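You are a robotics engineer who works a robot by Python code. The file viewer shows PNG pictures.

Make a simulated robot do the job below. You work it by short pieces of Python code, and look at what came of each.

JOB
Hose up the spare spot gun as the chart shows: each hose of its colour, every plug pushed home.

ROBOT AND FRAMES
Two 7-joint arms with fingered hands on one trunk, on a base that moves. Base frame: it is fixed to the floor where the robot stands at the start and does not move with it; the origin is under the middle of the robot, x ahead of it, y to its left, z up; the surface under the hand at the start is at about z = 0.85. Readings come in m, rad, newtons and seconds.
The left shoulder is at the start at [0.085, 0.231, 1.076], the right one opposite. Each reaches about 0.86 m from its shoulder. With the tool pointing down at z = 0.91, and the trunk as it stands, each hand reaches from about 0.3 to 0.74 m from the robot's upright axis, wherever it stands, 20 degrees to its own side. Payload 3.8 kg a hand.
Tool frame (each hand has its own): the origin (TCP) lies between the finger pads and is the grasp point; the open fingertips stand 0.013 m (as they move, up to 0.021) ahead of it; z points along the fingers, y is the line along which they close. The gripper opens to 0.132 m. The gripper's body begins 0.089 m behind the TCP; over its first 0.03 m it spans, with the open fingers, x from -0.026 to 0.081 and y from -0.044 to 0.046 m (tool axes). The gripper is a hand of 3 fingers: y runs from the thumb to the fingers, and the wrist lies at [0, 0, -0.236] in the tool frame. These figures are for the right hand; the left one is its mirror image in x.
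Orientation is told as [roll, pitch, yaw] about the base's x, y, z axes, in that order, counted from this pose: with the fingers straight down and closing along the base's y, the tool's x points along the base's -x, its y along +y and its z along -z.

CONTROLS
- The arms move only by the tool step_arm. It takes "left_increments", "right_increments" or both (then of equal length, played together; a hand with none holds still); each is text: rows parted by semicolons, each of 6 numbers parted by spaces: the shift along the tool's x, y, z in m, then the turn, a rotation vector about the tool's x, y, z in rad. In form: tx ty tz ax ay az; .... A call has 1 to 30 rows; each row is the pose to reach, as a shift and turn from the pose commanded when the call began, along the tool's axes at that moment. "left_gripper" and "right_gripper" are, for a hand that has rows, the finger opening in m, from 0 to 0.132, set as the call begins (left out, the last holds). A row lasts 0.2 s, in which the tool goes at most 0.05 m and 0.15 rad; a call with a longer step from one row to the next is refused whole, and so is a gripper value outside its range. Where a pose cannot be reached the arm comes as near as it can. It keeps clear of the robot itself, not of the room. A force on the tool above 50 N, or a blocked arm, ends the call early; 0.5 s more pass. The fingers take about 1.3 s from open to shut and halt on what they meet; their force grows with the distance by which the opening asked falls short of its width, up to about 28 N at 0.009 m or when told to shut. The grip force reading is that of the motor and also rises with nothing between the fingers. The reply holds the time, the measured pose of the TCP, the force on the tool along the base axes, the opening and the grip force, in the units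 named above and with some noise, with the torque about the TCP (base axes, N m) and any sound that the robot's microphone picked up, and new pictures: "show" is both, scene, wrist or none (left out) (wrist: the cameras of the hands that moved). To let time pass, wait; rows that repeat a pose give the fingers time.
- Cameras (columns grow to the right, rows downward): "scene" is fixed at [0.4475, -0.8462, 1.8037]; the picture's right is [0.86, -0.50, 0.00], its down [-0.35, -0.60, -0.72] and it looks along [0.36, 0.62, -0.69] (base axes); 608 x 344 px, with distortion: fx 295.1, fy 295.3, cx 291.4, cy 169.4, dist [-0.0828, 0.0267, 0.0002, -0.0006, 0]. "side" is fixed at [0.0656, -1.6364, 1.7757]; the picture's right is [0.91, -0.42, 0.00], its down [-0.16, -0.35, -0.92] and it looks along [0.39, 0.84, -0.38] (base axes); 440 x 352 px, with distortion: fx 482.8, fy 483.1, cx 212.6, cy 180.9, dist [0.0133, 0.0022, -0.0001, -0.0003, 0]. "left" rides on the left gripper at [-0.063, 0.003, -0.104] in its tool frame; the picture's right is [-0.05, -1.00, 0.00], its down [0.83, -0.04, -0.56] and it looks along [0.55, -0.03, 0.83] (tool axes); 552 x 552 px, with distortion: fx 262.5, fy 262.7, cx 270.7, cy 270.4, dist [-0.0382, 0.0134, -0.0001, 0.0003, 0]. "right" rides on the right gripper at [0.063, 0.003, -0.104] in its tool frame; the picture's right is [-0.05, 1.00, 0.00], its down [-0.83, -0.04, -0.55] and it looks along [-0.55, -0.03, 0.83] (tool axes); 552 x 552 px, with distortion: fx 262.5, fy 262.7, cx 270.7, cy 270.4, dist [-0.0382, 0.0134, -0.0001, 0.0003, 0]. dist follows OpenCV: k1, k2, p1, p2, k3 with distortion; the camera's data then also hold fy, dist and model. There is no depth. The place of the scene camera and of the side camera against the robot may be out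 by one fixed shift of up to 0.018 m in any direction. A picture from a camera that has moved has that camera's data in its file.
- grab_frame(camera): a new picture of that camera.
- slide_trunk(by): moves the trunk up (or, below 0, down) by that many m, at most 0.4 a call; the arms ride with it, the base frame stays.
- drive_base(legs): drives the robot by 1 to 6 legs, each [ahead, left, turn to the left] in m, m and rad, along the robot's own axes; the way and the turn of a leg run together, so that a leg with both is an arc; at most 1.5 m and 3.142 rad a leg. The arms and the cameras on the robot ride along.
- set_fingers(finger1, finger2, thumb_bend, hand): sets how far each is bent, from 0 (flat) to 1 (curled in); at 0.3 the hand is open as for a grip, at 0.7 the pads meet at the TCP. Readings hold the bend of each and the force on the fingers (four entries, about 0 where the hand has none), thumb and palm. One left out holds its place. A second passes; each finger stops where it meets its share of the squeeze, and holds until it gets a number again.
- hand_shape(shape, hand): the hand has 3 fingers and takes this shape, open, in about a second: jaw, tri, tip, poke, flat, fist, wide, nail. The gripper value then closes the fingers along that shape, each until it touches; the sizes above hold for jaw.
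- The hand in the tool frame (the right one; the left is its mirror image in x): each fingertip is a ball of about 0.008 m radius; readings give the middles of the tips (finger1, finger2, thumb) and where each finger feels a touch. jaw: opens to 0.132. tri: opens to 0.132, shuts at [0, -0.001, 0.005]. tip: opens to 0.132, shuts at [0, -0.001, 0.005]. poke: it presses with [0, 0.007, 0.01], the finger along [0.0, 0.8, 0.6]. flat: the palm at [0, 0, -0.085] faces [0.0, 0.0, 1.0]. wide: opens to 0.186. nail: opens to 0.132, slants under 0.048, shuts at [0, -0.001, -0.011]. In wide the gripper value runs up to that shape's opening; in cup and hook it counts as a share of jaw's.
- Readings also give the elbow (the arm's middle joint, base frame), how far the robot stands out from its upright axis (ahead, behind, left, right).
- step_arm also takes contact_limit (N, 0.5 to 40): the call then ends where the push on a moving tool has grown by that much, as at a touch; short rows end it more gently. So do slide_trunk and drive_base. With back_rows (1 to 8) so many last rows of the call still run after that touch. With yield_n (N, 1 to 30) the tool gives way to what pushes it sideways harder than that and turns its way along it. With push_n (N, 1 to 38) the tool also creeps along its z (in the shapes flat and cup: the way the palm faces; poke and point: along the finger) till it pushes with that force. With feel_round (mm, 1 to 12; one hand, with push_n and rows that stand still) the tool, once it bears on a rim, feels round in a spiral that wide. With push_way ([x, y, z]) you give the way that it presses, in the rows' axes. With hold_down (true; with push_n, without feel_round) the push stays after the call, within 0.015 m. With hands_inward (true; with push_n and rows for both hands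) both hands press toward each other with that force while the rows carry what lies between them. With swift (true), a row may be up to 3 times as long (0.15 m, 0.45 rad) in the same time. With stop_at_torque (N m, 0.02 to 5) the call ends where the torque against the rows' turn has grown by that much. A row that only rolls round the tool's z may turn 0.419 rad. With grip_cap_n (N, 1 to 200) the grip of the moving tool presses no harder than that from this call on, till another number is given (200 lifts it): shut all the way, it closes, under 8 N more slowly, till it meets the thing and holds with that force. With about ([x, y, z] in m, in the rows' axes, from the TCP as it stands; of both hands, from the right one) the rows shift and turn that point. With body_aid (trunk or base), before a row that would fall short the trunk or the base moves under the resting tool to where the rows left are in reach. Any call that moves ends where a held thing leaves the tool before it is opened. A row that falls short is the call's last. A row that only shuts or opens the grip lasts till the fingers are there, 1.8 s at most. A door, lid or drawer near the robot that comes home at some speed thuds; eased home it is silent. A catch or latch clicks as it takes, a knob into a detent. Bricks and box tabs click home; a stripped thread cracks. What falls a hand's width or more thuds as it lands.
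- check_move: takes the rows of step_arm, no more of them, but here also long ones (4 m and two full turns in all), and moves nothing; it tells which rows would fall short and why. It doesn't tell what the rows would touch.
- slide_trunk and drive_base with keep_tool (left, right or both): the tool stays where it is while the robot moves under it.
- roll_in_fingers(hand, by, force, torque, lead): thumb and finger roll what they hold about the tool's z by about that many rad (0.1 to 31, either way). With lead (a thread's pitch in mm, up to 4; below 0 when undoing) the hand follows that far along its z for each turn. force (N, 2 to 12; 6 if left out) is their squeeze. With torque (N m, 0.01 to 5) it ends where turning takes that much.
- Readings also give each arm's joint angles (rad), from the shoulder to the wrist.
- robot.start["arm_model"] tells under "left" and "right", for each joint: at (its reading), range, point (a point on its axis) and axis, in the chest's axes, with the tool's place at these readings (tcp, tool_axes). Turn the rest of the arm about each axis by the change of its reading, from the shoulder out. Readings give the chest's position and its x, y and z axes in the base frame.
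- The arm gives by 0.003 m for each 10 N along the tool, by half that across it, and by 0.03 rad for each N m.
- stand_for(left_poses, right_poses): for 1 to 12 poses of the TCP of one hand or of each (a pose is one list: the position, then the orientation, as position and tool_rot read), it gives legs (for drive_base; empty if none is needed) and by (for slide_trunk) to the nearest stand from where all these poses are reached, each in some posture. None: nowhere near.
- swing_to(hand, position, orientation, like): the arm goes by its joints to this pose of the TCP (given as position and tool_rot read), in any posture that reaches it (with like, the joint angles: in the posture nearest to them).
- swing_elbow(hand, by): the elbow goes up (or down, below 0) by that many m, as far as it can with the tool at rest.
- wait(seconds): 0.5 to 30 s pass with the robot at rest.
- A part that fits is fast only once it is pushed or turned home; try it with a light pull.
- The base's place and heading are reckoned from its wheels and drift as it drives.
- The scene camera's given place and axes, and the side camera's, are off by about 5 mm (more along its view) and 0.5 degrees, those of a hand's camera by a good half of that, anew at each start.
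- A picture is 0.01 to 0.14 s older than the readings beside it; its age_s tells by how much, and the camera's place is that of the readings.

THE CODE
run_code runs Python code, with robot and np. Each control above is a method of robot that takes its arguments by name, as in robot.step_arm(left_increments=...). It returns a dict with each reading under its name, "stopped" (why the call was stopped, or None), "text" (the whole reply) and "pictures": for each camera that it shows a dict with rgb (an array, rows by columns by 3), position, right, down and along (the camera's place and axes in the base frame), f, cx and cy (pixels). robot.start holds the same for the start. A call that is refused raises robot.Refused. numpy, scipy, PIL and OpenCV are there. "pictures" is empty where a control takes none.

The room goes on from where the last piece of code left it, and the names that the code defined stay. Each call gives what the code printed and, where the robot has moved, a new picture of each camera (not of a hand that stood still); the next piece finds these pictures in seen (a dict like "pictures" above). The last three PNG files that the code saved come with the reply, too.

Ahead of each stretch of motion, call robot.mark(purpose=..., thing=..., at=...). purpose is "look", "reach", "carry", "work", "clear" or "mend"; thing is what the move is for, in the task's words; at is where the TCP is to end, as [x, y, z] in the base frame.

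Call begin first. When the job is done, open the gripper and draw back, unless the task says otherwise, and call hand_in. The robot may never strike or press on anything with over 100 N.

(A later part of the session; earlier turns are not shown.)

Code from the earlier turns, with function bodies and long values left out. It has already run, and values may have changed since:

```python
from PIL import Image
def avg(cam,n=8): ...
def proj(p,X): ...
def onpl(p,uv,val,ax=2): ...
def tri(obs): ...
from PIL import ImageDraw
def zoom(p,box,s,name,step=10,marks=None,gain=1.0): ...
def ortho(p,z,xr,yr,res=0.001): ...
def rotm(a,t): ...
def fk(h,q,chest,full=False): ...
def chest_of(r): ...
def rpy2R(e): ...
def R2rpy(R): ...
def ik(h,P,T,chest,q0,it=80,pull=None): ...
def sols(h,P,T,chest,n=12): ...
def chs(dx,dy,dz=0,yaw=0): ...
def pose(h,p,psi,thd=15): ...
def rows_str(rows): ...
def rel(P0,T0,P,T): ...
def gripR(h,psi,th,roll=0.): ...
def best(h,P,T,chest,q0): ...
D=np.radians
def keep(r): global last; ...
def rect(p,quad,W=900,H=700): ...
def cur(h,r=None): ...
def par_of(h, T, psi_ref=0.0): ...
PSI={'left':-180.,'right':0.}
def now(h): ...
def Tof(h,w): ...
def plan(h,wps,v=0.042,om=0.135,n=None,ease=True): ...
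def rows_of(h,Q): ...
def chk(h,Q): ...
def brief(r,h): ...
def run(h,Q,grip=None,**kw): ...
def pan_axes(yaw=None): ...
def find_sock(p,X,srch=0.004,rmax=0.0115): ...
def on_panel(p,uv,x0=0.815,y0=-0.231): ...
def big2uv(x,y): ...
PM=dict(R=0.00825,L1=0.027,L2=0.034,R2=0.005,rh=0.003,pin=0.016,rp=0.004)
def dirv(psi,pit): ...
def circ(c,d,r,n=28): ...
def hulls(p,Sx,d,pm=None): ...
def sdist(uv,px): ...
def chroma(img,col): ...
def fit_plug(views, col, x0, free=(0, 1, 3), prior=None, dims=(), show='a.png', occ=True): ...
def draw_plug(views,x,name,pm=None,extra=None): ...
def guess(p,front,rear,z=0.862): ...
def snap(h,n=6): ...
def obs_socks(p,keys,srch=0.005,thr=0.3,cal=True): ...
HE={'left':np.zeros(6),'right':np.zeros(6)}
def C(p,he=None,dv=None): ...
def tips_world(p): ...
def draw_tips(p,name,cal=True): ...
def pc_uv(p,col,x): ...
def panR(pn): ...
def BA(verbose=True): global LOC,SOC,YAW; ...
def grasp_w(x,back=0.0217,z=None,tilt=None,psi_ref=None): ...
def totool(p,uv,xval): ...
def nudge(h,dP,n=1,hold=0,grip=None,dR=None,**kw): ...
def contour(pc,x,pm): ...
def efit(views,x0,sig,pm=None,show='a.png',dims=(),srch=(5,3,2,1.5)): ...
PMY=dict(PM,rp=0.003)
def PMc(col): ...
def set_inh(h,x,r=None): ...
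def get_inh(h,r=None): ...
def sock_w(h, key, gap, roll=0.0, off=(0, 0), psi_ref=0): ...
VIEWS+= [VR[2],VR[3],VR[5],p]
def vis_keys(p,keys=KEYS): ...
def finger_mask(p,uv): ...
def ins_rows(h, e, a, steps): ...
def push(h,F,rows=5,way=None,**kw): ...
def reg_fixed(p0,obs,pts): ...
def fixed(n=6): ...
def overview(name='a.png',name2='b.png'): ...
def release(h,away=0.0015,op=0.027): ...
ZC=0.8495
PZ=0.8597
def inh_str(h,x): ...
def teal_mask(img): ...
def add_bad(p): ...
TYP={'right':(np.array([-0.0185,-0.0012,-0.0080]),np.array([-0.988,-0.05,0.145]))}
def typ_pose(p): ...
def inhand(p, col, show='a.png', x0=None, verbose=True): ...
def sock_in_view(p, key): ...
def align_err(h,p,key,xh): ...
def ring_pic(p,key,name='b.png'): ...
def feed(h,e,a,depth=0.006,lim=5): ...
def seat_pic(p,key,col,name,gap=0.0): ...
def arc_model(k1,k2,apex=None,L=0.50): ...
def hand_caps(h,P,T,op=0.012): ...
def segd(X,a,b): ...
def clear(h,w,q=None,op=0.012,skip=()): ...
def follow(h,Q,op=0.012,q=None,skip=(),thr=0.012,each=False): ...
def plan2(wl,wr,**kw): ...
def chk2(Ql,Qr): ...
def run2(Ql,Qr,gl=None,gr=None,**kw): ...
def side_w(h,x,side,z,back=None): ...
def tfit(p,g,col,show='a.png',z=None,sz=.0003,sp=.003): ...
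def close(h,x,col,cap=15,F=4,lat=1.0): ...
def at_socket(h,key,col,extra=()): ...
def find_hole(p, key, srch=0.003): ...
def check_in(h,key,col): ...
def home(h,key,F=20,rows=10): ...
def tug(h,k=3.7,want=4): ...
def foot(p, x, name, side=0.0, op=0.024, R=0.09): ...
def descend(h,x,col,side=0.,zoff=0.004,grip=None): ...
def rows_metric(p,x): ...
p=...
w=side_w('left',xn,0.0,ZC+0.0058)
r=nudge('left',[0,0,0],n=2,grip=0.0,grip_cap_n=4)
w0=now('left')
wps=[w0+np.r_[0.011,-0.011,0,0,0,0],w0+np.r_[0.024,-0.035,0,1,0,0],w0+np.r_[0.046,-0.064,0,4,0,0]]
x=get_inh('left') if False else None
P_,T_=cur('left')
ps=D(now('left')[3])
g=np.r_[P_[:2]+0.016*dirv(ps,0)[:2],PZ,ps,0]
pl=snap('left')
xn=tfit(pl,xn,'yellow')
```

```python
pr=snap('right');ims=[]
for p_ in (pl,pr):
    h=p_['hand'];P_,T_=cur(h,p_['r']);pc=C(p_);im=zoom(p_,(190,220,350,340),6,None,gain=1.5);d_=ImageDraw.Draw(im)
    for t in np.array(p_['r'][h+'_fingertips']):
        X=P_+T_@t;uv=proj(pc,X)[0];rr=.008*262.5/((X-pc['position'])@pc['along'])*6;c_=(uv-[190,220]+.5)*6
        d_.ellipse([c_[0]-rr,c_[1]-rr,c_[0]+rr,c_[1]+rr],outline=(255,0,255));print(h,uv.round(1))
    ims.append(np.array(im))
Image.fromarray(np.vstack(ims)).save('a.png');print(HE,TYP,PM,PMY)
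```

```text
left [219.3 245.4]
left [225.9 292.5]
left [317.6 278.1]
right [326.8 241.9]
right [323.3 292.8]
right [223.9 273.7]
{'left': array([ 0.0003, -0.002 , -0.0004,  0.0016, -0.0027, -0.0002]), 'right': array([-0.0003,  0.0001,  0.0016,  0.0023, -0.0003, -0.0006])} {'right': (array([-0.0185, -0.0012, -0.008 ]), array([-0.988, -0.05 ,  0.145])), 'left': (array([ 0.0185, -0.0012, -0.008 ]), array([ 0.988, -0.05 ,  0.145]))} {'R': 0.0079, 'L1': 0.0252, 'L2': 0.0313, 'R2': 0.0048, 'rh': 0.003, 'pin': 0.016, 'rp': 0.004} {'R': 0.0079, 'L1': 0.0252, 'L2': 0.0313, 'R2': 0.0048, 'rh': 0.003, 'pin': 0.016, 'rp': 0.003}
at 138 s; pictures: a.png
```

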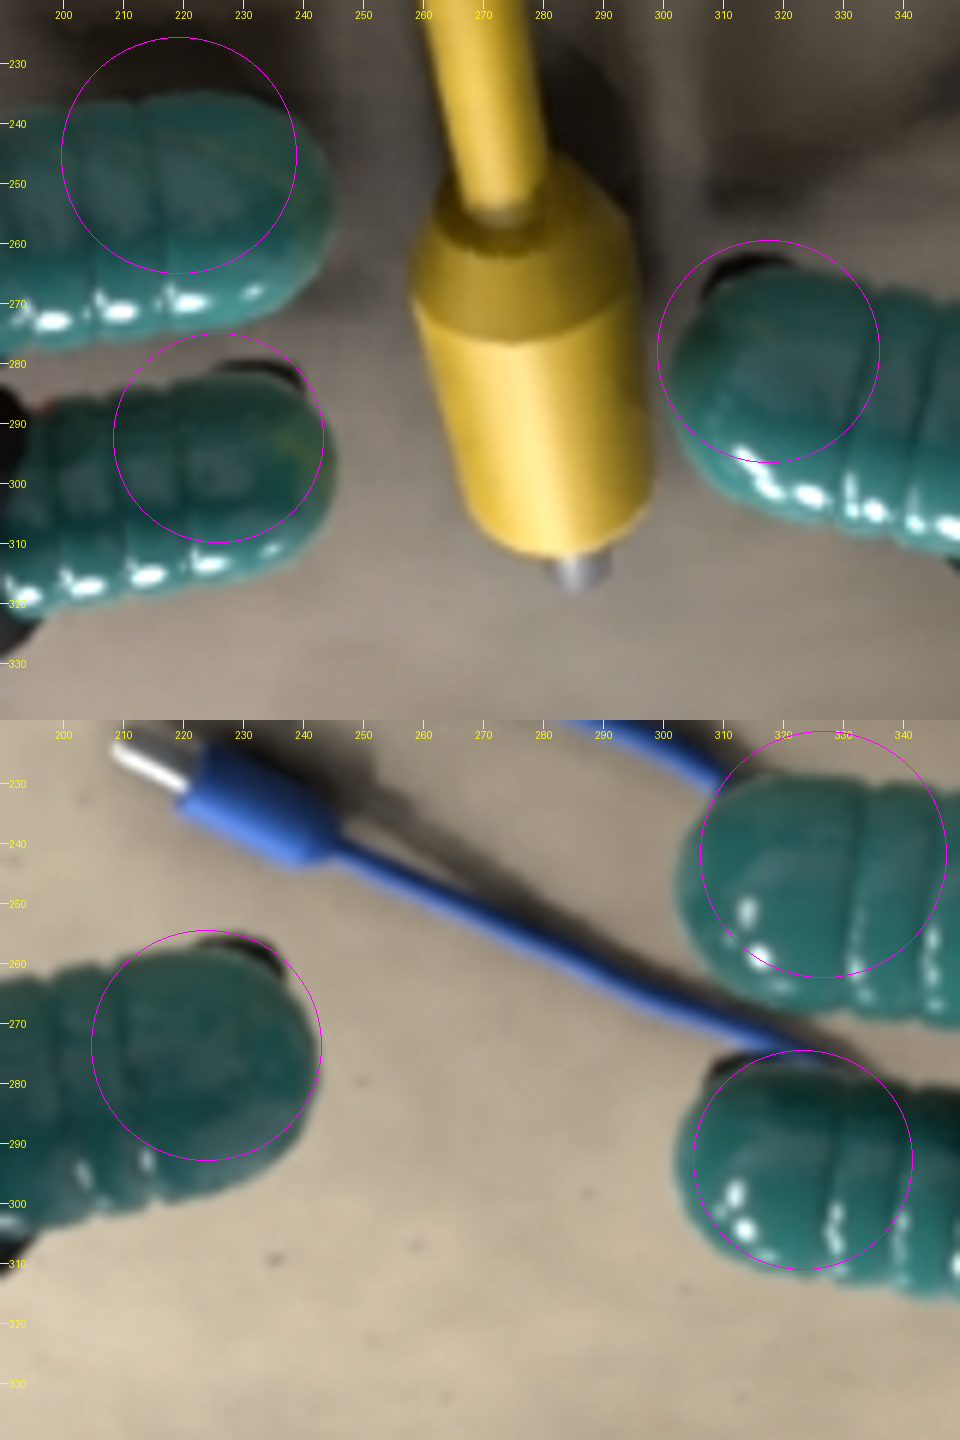

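```python
obs={'left':[254.5,299,284.5],'right':[248.7,294.3,278.5]}
for p_ in (pl,pr):
    h=p_['hand'];P_,T_=cur(h,p_['r']);pc=C(p_);m=-1 if h=='left' else 1
    uv=np.array([proj(pc,P_+T_@np.array(t))[0] for t in ([m*.012,.02,-.0108],[-m*.012,.02,-.0108],[0,-.021,-.0117])])
    print(h,uv.round(1).tolist(),np.array(obs[h])-uv[:,1], 'cam in tool',T_.T@(p_['position']-P_))
print([ (v['hand'],len(v['soc']),len(v.get('tie',{}))) for v in VIEWS])
```

```text
left [[221.2, 246.8], [224.1, 293.2], [317.6, 276.5]] [7.6579 5.8191 8.0147] cam in tool [-0.062   0.0026 -0.1054]
right [[326.7, 243.0], [323.1, 291.4], [226.5, 274.0]] [5.7485 2.8547 4.5485] cam in tool [ 0.0616  0.0011 -0.1033]
[('right', 5, 4), ('left', 0, 3), ('left', 17, 2), ('right', 6, 3), ('right', 4, 0), ('right', 4, 0), ('right', 4, 0), ('right', 2, 0), ('right', 7, 0)]
at 138 s; pictures: none, as the robot has not moved
```

```python
f=robot.grab_frame(camera='left');print([k for k in f])
CAMP={'left':np.array([-0.063,0.003,-0.104]),'right':np.array([0.063,0.003,-0.104])}
for h in ('left','right'):
    vs=[]
    for i in range(8):
        f=robot.grab_frame(camera=h);p_=f['pictures'][h]
        if h+'_position' in f:
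            P_,T_=cur(h,f);vs.append(np.r_[T_.T@(p_['position']-P_),P_])
        else: vs.append(np.r_[p_['position'],p_['along']])
    print(h,np.mean(vs,0).round(4),np.std(vs,0).round(4))
```

```text
['stopped', 'text', 'taken', 'pictures']
left [ 0.7755  0.1735  0.945  -0.4538 -0.5265 -0.7189] [0. 0. 0. 0. 0. 0.]
right [ 0.5236 -0.2109  1.1227 -0.0274 -0.6922 -0.7212] [0. 0. 0. 0. 0. 0.]
at 138 s; pictures: none, as the robot has not moved
```

```python
vs=[];Rs=[]
for v in VIEWS+[pl,pr,p]:
    h=v['hand'];P_,T_=cur(h,v['r']);m=np.array([-1 if h=='left' else 1,1,1]);vs.append(T_.T@(v['position']-P_)*m)
print(np.mean(vs,0),np.std(vs,0))
c0=(np.mean(vs,0)*len(vs)/0.001**2+np.array([0.063,0.003,-0.104])/0.0003**2)/(len(vs)/0.001**2+1/0.0003**2);print(c0)
CAMP={'right':c0,'left':c0*[-1,1,1]}
def snap(h,n=6):
    global last
    p=avg(h,n);T_=cur(h)[1];last=dict(last);last[h+'_position']=list(p['position']-T_@CAMP[h])
    p['r']=last;p['hand']=h;p['soc']={};return p
pl=snap('left');xn=tfit(pl,xn,'yellow');print(inh_str('left',xn))
BACK=0.0168
robot.mark(purpose='reach',thing='second yellow hose, near plug',at=[0.724,0.113,0.85])
x,pl=close('left',xn,'yellow');print(rows_metric(pl,x))
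```

```text
[ 0.0627  0.0036 -0.1041] [0.0007 0.001  0.001 ]
[ 0.0629  0.0033 -0.1041]
ahead 0.0196 side 0.0034 up 0.0059 yaw 10.3 pitch -0.1
Traceback (most recent call last):
  File "code87", line 14, in <module>
    x,pl=close('left',xn,'yellow');print(rows_metric(pl,x))
         ~~~~~^^^^^^^^^^^^^^^^^^^^
  File "code53", line 18, in close
    r=keep(robot.step_arm(**{h+'_increments':rows_str([row]*4)},push_n=F,push_way=dn));brief(r,h);print(r.get(h+'_touch'))
           ~~~~~~~~~~~~~~^^^^^^^^^^^^^^^^^^^^^^^^^^^^^^^^^^^^^^^^^^^^^^^^^^^^^^^^^^^^
Refused: row 1 steps farther than a row can; nothing moved
at 138 s; pictures: scene, side, a.png
```

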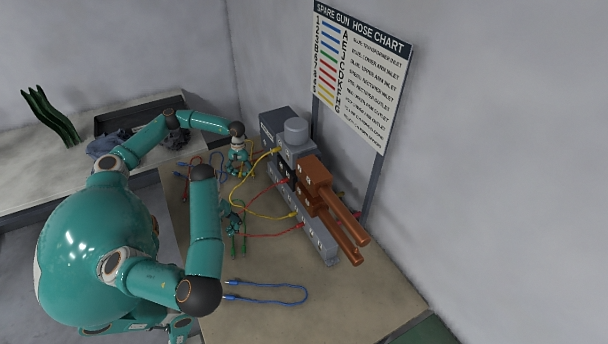

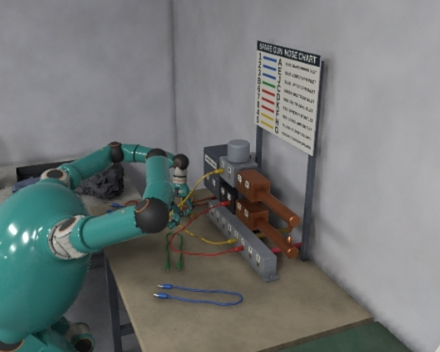

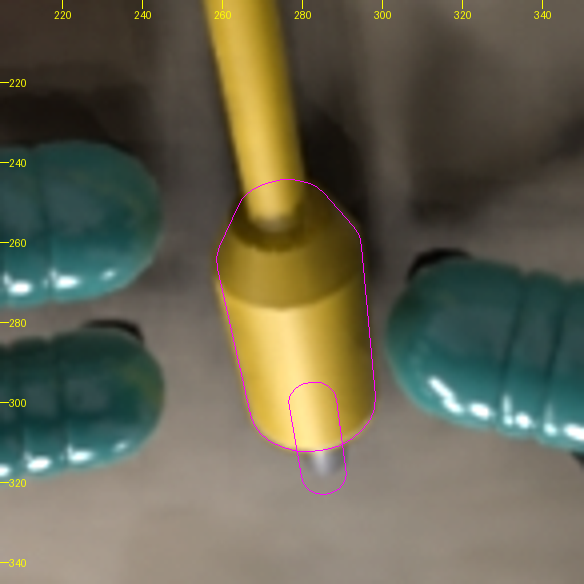

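```python
def close(h,x,col,cap=15,F=4,lat=1.0,yawf=1.0):
    P_,T_=cur(h);wg=grasp_w(x,back=BACK,z=P_[2],psi_ref=PSI[h]);dP=wg[:3]-P_;dy=D(wg[3]-now(h)[3])*yawf
    d=dirv(x[3],0);dP=d*(dP@d)+lat*(dP-d*(dP@d))
    dn=list(map(float,T_.T@np.array([0,0,-1.])))
    row=np.r_[T_.T@dP,T_.T@np.array([0,0,dy])];k=int(np.ceil(abs(dy)/0.12+1e-9))
    r=keep(robot.step_arm(**{h+'_increments':rows_str([row*min(1,(i+1)/k) for i in range(max(4,k+2))])},push_n=F,push_way=dn));brief(r,h);print(r.get(h+'_touch'))
    if r[h+'_wrist_force'][2]<2:
        r=nudge(h,[0,0,0],n=2,push_n=F,push_way=dn);print(r.get(h+'_touch'))
    p=snap(h,1);z=last[h+'_position'][2]
    if z>ZC+0.0022: print('TOO HIGH, not closing',z);return x,snap(h)
    r=nudge(h,[0,0,0],n=3,grip=0.0,grip_cap_n=cap,push_n=F,push_way=dn);print('z %.4f'%z,r.get(h+'_touch'),r[h+'_fingertips'])
    p=snap(h);x=inhand(p,col,show='b.png');print('rows',rows_metric(p,x).round(1));return x,p
x,pl=close('left',xn,'yellow',yawf=0.8)
```

```text
left t 138.9 pos [0.726  0.1102 0.8475] ang [-125.1   10.1   -0.1] F [0.3, 0.0, 3.8] w 0.0233 gf 0.0 ff [3.9, 0.0, 0.0, 0.0, 0.1, 0.1] q [ 2.02  1.07 -1.42  1.46 -1.25  1.46  0.21]  
   > left joints allow a turn about the tool's z of: [3.142, -2.793]
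[[-0.0161, 0.0133, -0.0046], None, None]
left t 140.4 pos [0.7261 0.1102 0.8471] ang [-125.1   10.2   -0.1] F [-0.3, 1.1, 3.6] w 0.012 gf 14.8 ff [6.9, 6.3, 0.0, 0.0, 11.3, 0.0] q [ 2.02  1.07 -1.42  1.46 -1.25  1.46  0.21]  
   > left joints allow a turn about the tool's z of: [3.142, -2.793]
z 0.8487 [[-0.0114, 0.0097, -0.0099], [0.0111, 0.0071, -0.011], [0.0001, -0.0077, -0.0118]] [[-0.0123, 0.0142, -0.0118], [0.0119, 0.012, -0.0105], [0.0002, -0.0136, -0.0134]]
in hand: ahead 0.0155 side 0.0021 up 0.0111 yaw 3.0 pitch -3.8 rms 0.35 [39]
rows [317.9 282.2 265.4]
at 140 s; pictures: scene, left, side, b.png
```

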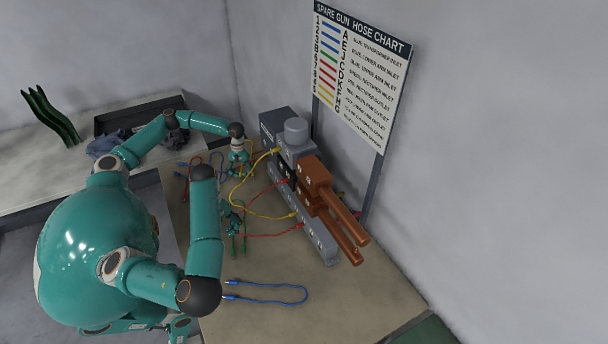

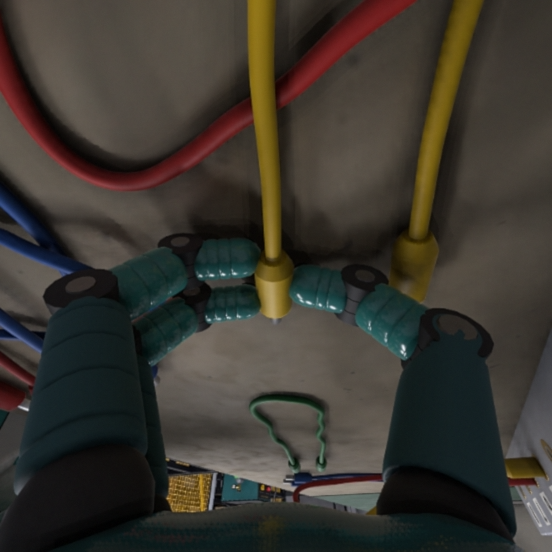

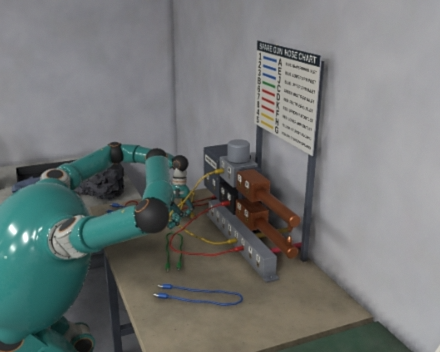

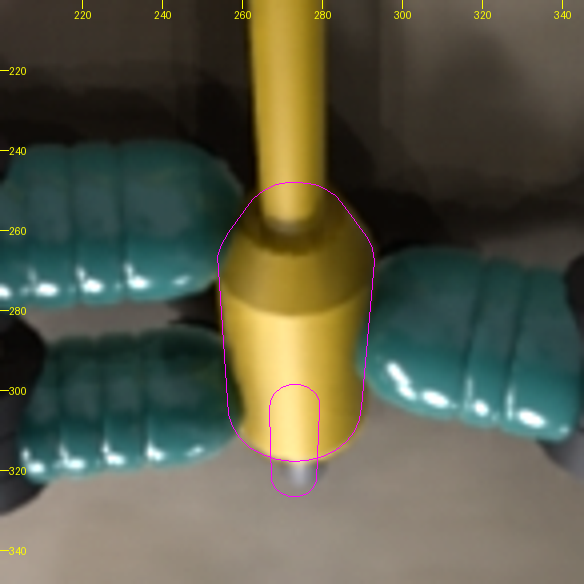

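```python
w0=now('left')
wps=[[0.727,0.112,0.872,-125,10,0],[0.733,0.14,0.94,-122,10,0],[0.735,0.21,1.01,-118,10,0],[0.73,0.29,1.05,-112,10,0]]
Q=plan('left',wps,v=0.03);print(len(Q),chk('left',Q))
robot.mark(purpose='carry',thing='second yellow hose, out of the red hose',at=wps[-1][:3])
run('left',Q)
pl=snap('left');x=inhand(pl,'yellow',show=None);print(rows_metric(pl,x))
a_,b_=overview('a.png','b.png')
```

```text
11 every row is in reach
left fingertips at the last pose, as now bent (base frame): [[0.723, 0.308, 1.058], [0.716, 0.286, 1.061], [0.744, 0.287, 1.061]]
left t 143.1 pos [0.7298 0.2903 1.0477] ang [-111.8   10.     0.2] F [-1.2, -0.4, 0.0] w 0.0109 gf 10.2 ff [3.5, 4.7, 0.0, 0.0, 7.9, 0.0] q [ 2.3   1.31 -1.37  1.1  -1.18  1.92  0.01]  
   > left joints allow a turn about the tool's z of: [2.967, -2.967]
in hand: ahead 0.0154 side 0.0029 up 0.0110 yaw 4.0 pitch -0.9 rms 0.32 [38]
[317.3999 279.0514 261.9678]
at 143 s; pictures: scene, left, side, a.png, b.png
```

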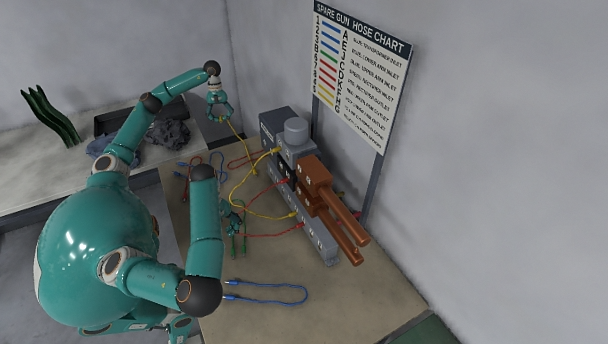

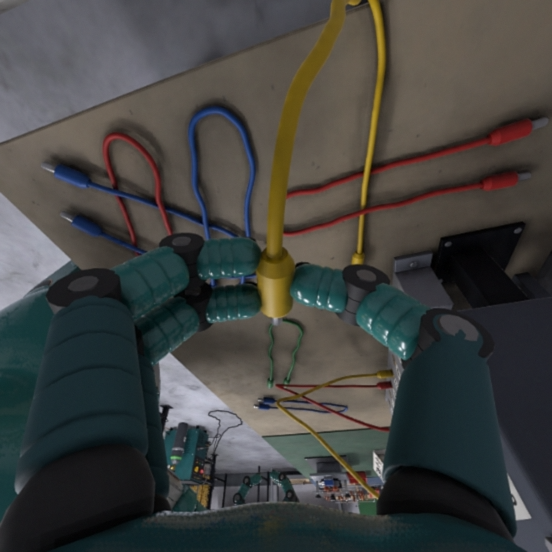

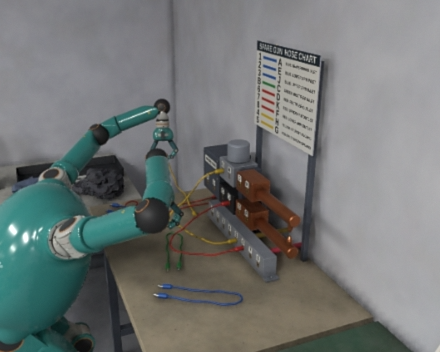

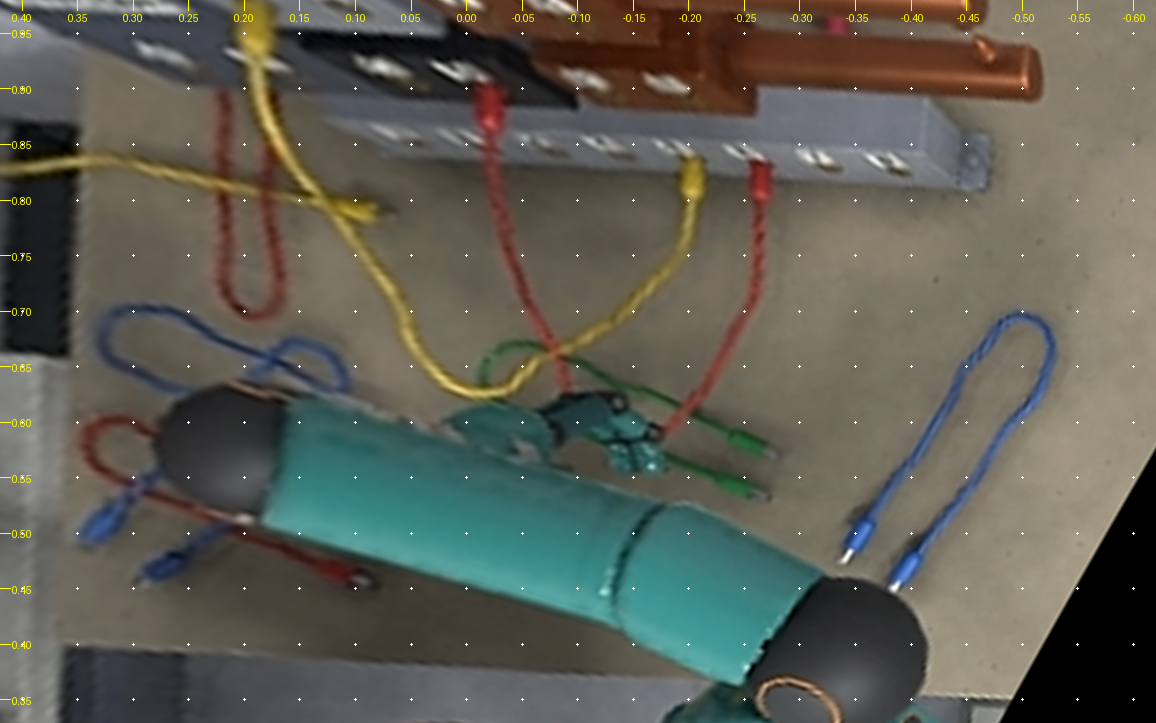

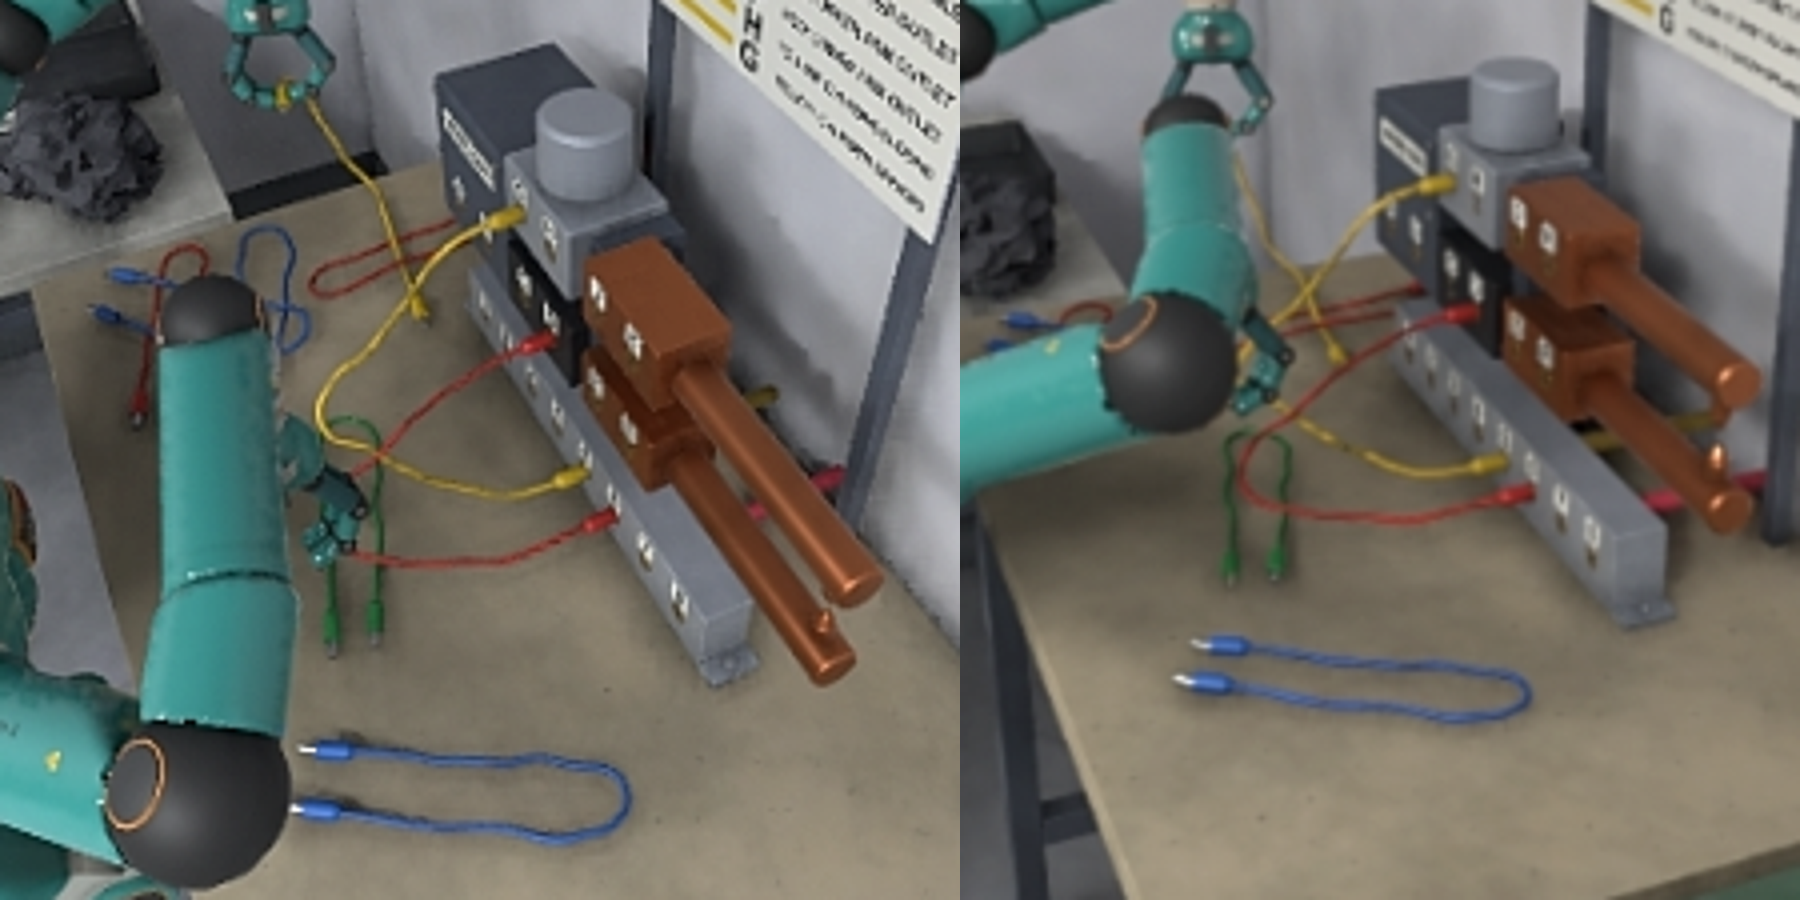

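```python
wps=[[0.73,0.42,1.10,-75,35,0],[0.72,0.53,1.18,-40,60,0]]
Q=plan('left',wps,v=0.04);print(len(Q),chk('left',Q));follow('left',Q)
robot.mark(purpose='carry',thing='second yellow hose, out of the red hose',at=wps[-1][:3])
run('left',Q)
a_,b_=overview('a.png',None)
i1=zoom(a_,(130,0,370,260),4,None,step=0,gain=1.3);i2=zoom(b_,(60,30,290,290),4,None,step=0,gain=1.2)
Image.fromarray(np.hstack([np.array(i1),np.array(i2)])).save('b.png')
```

```text
13 left hand would fall short: row 8, 9, 10 (row 8: joint 6 at its end (1 is at the shoulder); short by 0.022 m and 0.105 rad; another posture of the arm reaches the last pose; with body_aid the robot looks for a place from which the rows are in reach)
left fingertips at the last pose, as now bent (base frame): [[0.7, 0.531, 1.175], [0.71, 0.524, 1.195], [0.722, 0.549, 1.186]]
closest: {} q [ 2.49  1.47 -2.13  0.06 -0.15  1.83  0.29] ik err 0.0027
left t 145.1 pos [0.7306 0.4379 1.1077] ang [-68.9  39.3   0.3] F [0.6, 0.1, 0.2] w 0.0107 gf 10.5 ff [3.4, 4.2, 0.0, 0.0, 7.4, 0.1] q [ 2.4   1.31 -1.78  0.19 -0.66  2.01  0.02]  
   > left hand out of reach, approached as far as the arm can: row 8 (row 8: joint 6 at its end (1 is at the shoulder); short by 0.013 m and 0.07 rad)
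   > left joints allow a turn about the tool's z of: [3.142, -2.967]
at 145 s; pictures: scene, left, side, a.png, b.png
```

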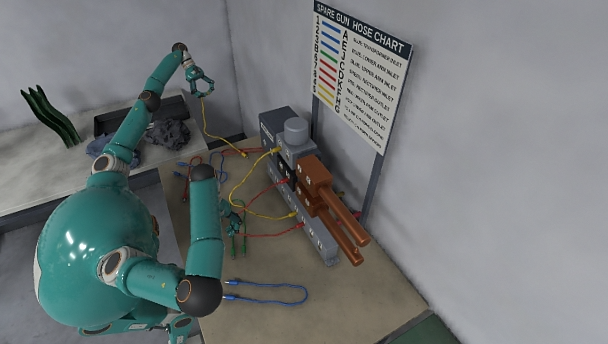

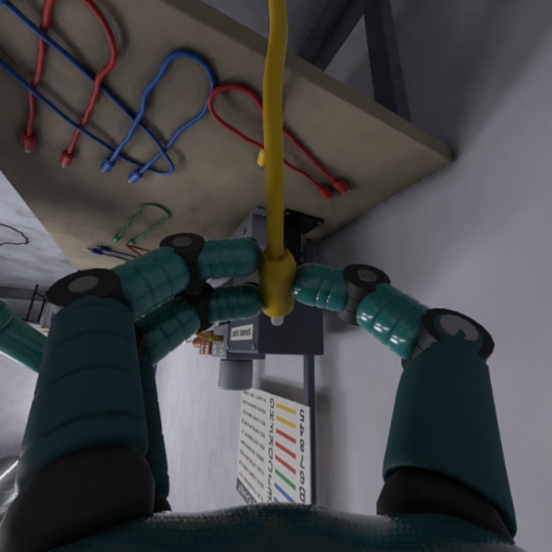

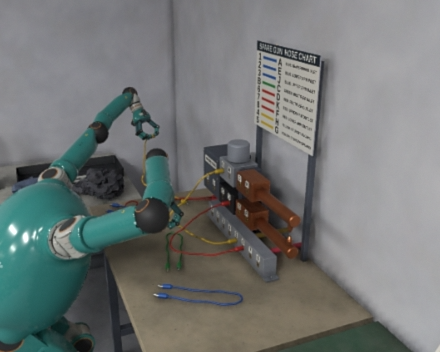

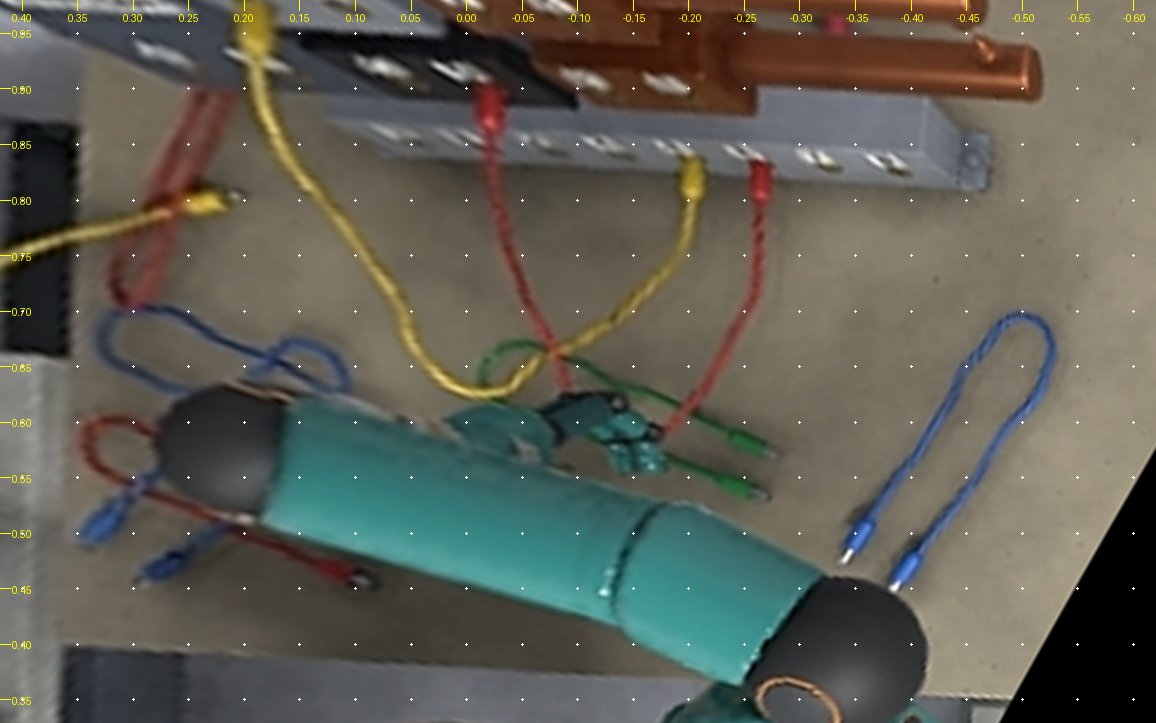

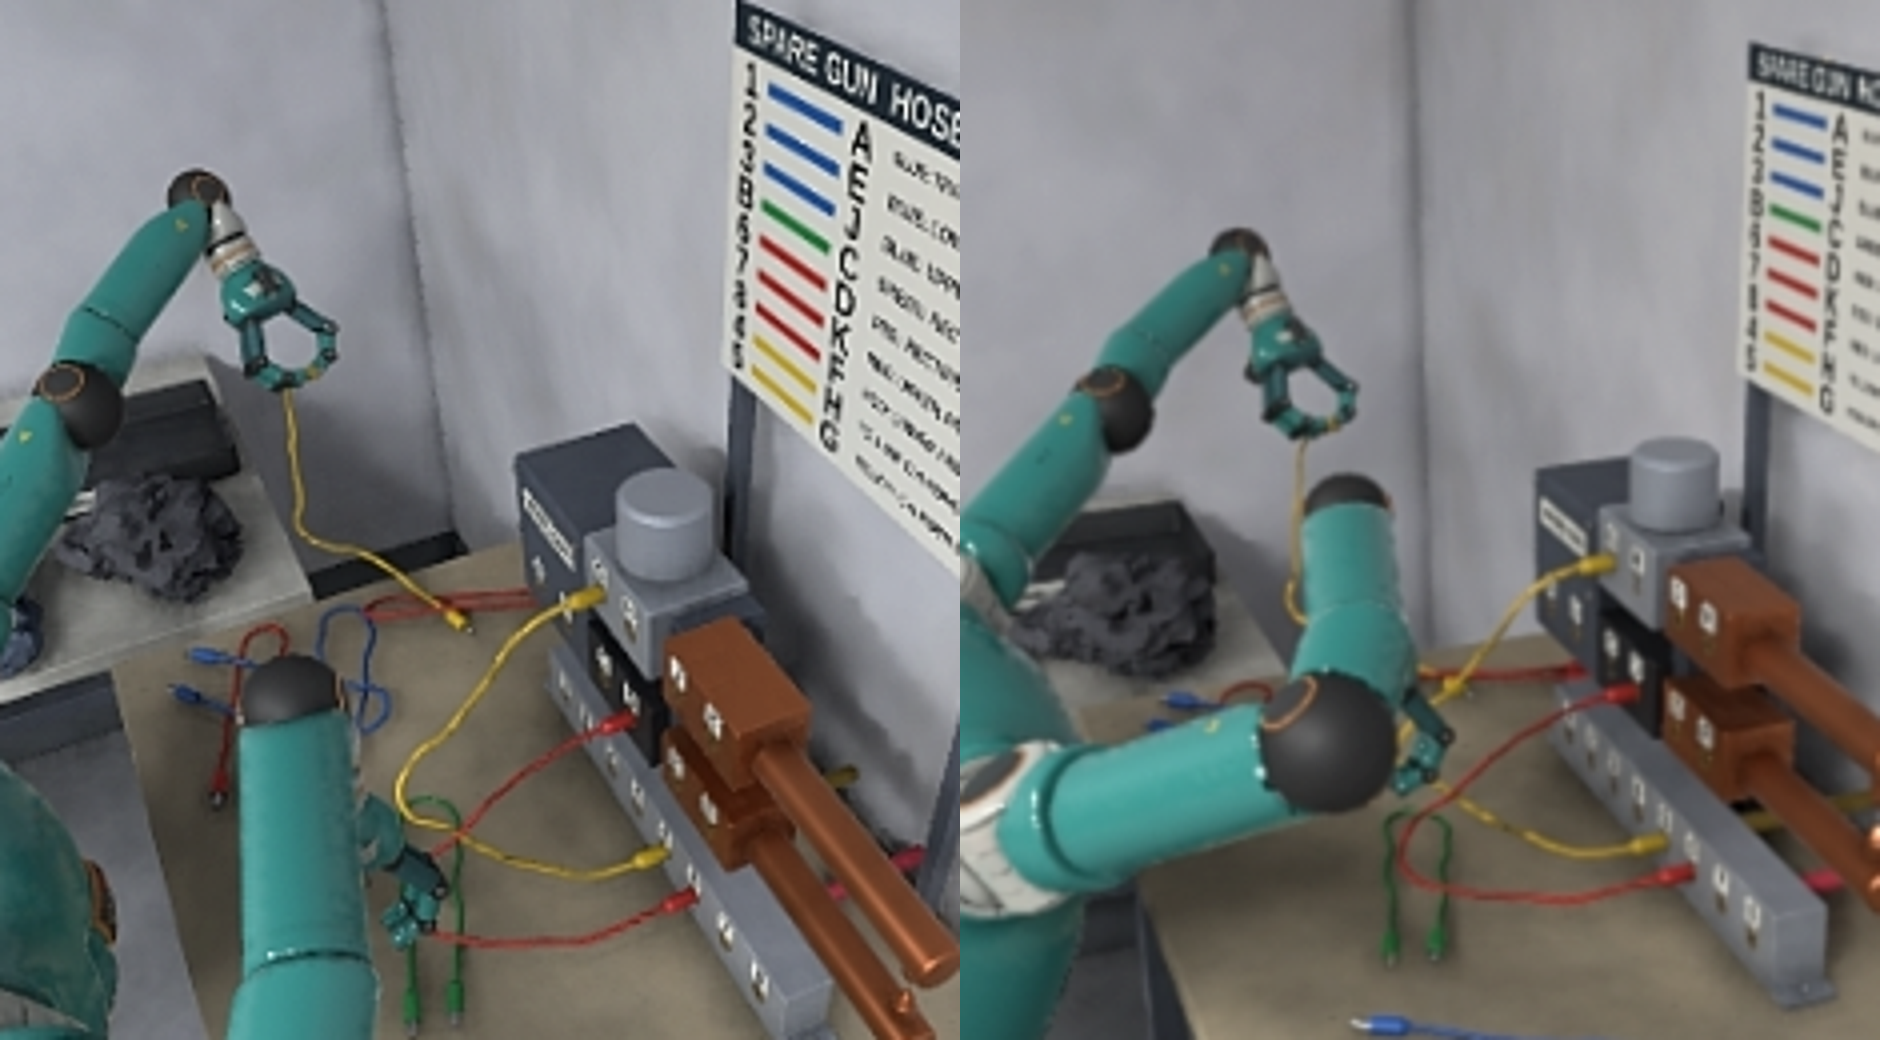

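```python
pl=snap('left',10);zoom(pl,(170,30,390,220),6,'a.png',gain=1.7)
a_,b_=fixed(12)
i1=zoom(a_,(200,125,280,175),11,None,step=10,gain=1.4);i2=zoom(b_,(150,170,230,220),11,None,step=10,gain=1.3)
Image.fromarray(np.vstack([np.array(i1),np.array(i2)])).save('b.png')
q=dict(C(pl));q['rgb']=np.clip(pl['rgb']*1.6,0,255).astype(np.uint8)
ortho(q,0.856,(0.42,1.1),(-0.1,0.45),0.0006).save('c.png')
```

```text
at 145 s; pictures: a.png, b.png, c.png
```

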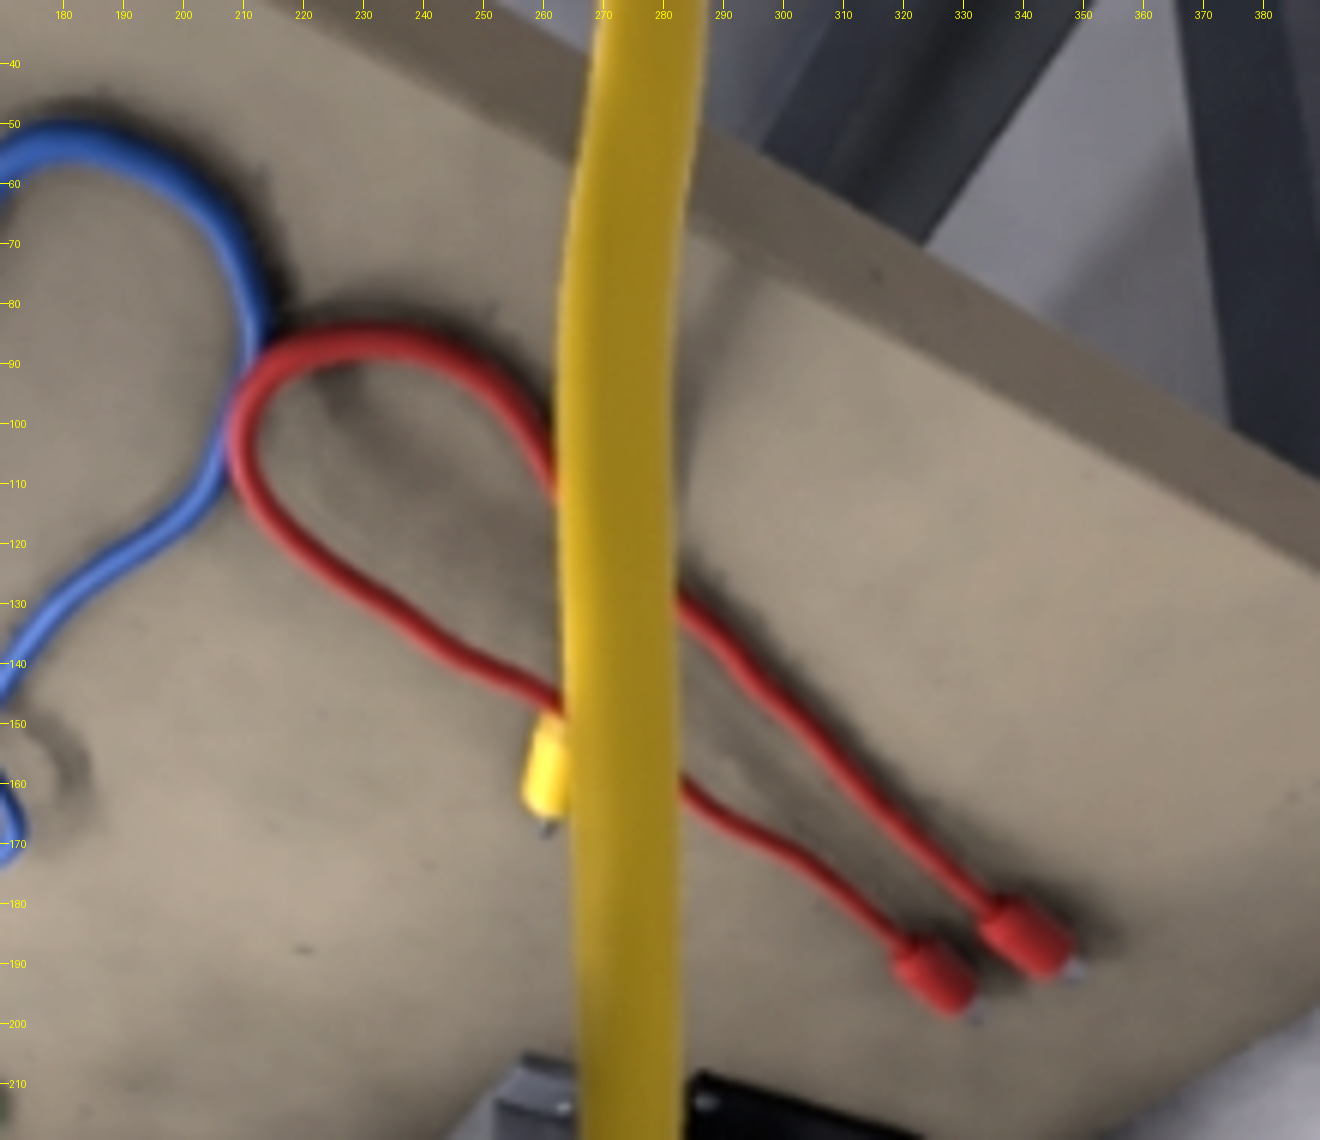

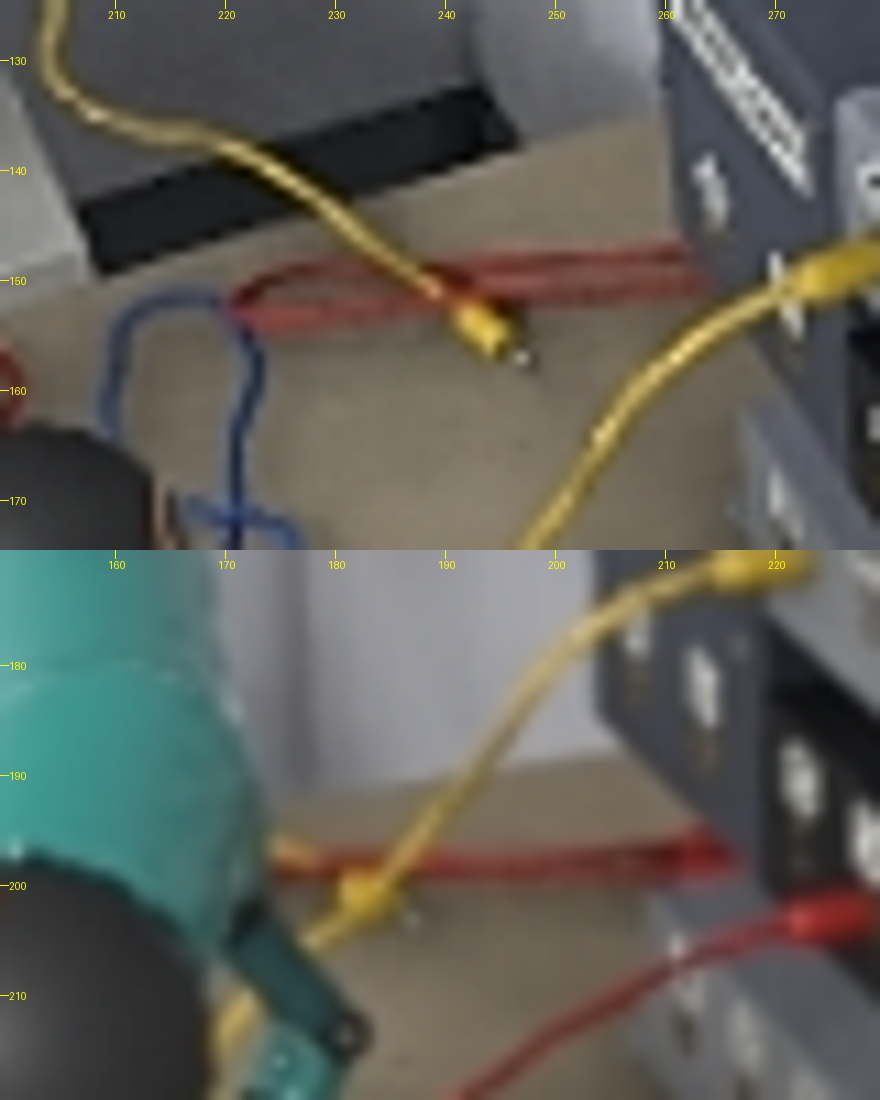

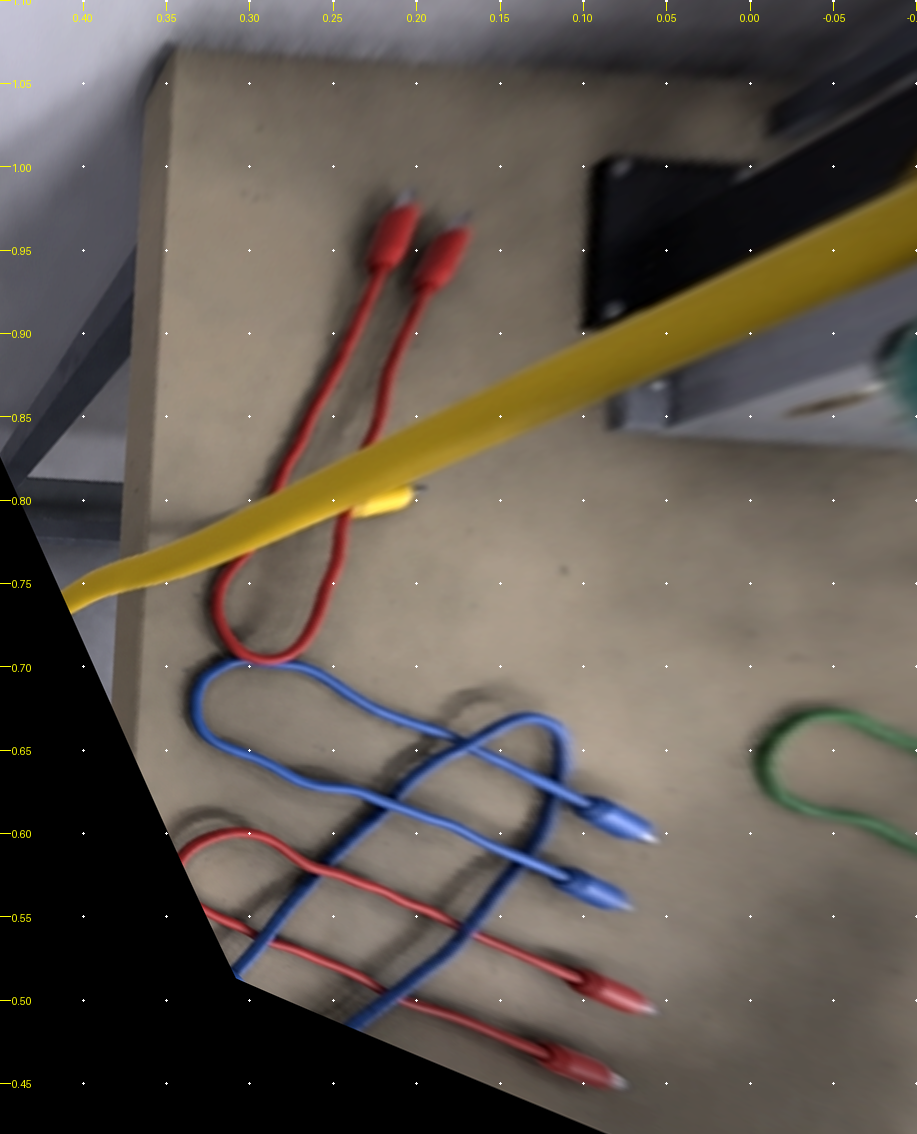

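```python
def go(h,wps,purpose,thing,grip=None,v=0.042,om=0.135,op=0.012,skip=(),force=False,**kw):
    Q=plan(h,wps,v=v,om=om);t=chk(h,Q);follow(h,Q,op=op,skip=skip)
    if not t.startswith('every row') and not force: print('NOT RUN:',t);return None
    robot.mark(purpose=purpose,thing=thing,at=[float(c) for c in Q[-1][:3]]);return run(h,Q,grip=grip,**kw)
def both(box1,box2,name='b.png',s=4):
    a,b=fixed(8);i1=np.array(zoom(a,box1,s,None,step=20,gain=1.3));i2=np.array(zoom(b,box2,s,None,step=20,gain=1.2));H=max(i1.shape[0],i2.shape[0])
    pad=lambda i:np.pad(i,((0,H-i.shape[0]),(0,0),(0,0)));Image.fromarray(np.hstack([pad(i1),pad(i2)])).save(name);return a,b
go('left',[[0.74,0.375,1.19,-48,54,0],[0.76,0.28,1.29,-25,72,0],[0.76,0.22,1.37,-15,80,0]],'carry','second yellow hose, lifted out of the red hose',v=0.035)
a_,b_=both((130,0,370,260),(60,30,290,290))
```

```text
closest: {} q [ 2.94  1.61 -1.6   1.69 -1.65  0.94  2.16] ik err 0.0000
left t 148.2 pos [0.7589 0.2197 1.3695] ang [-15.1  79.8   0.1] F [0.1, 0.4, -1.1] w 0.0102 gf 10.5 ff [4.1, 3.7, 0.0, 0.0, 7.7, 0.0] q [ 2.63  1.59 -1.2   1.67 -1.7   1.05  2.14]  
   > left joints allow a turn about the tool's z of: [5.061, -0.873]
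at 149 s; pictures: scene, left, side, b.png
```

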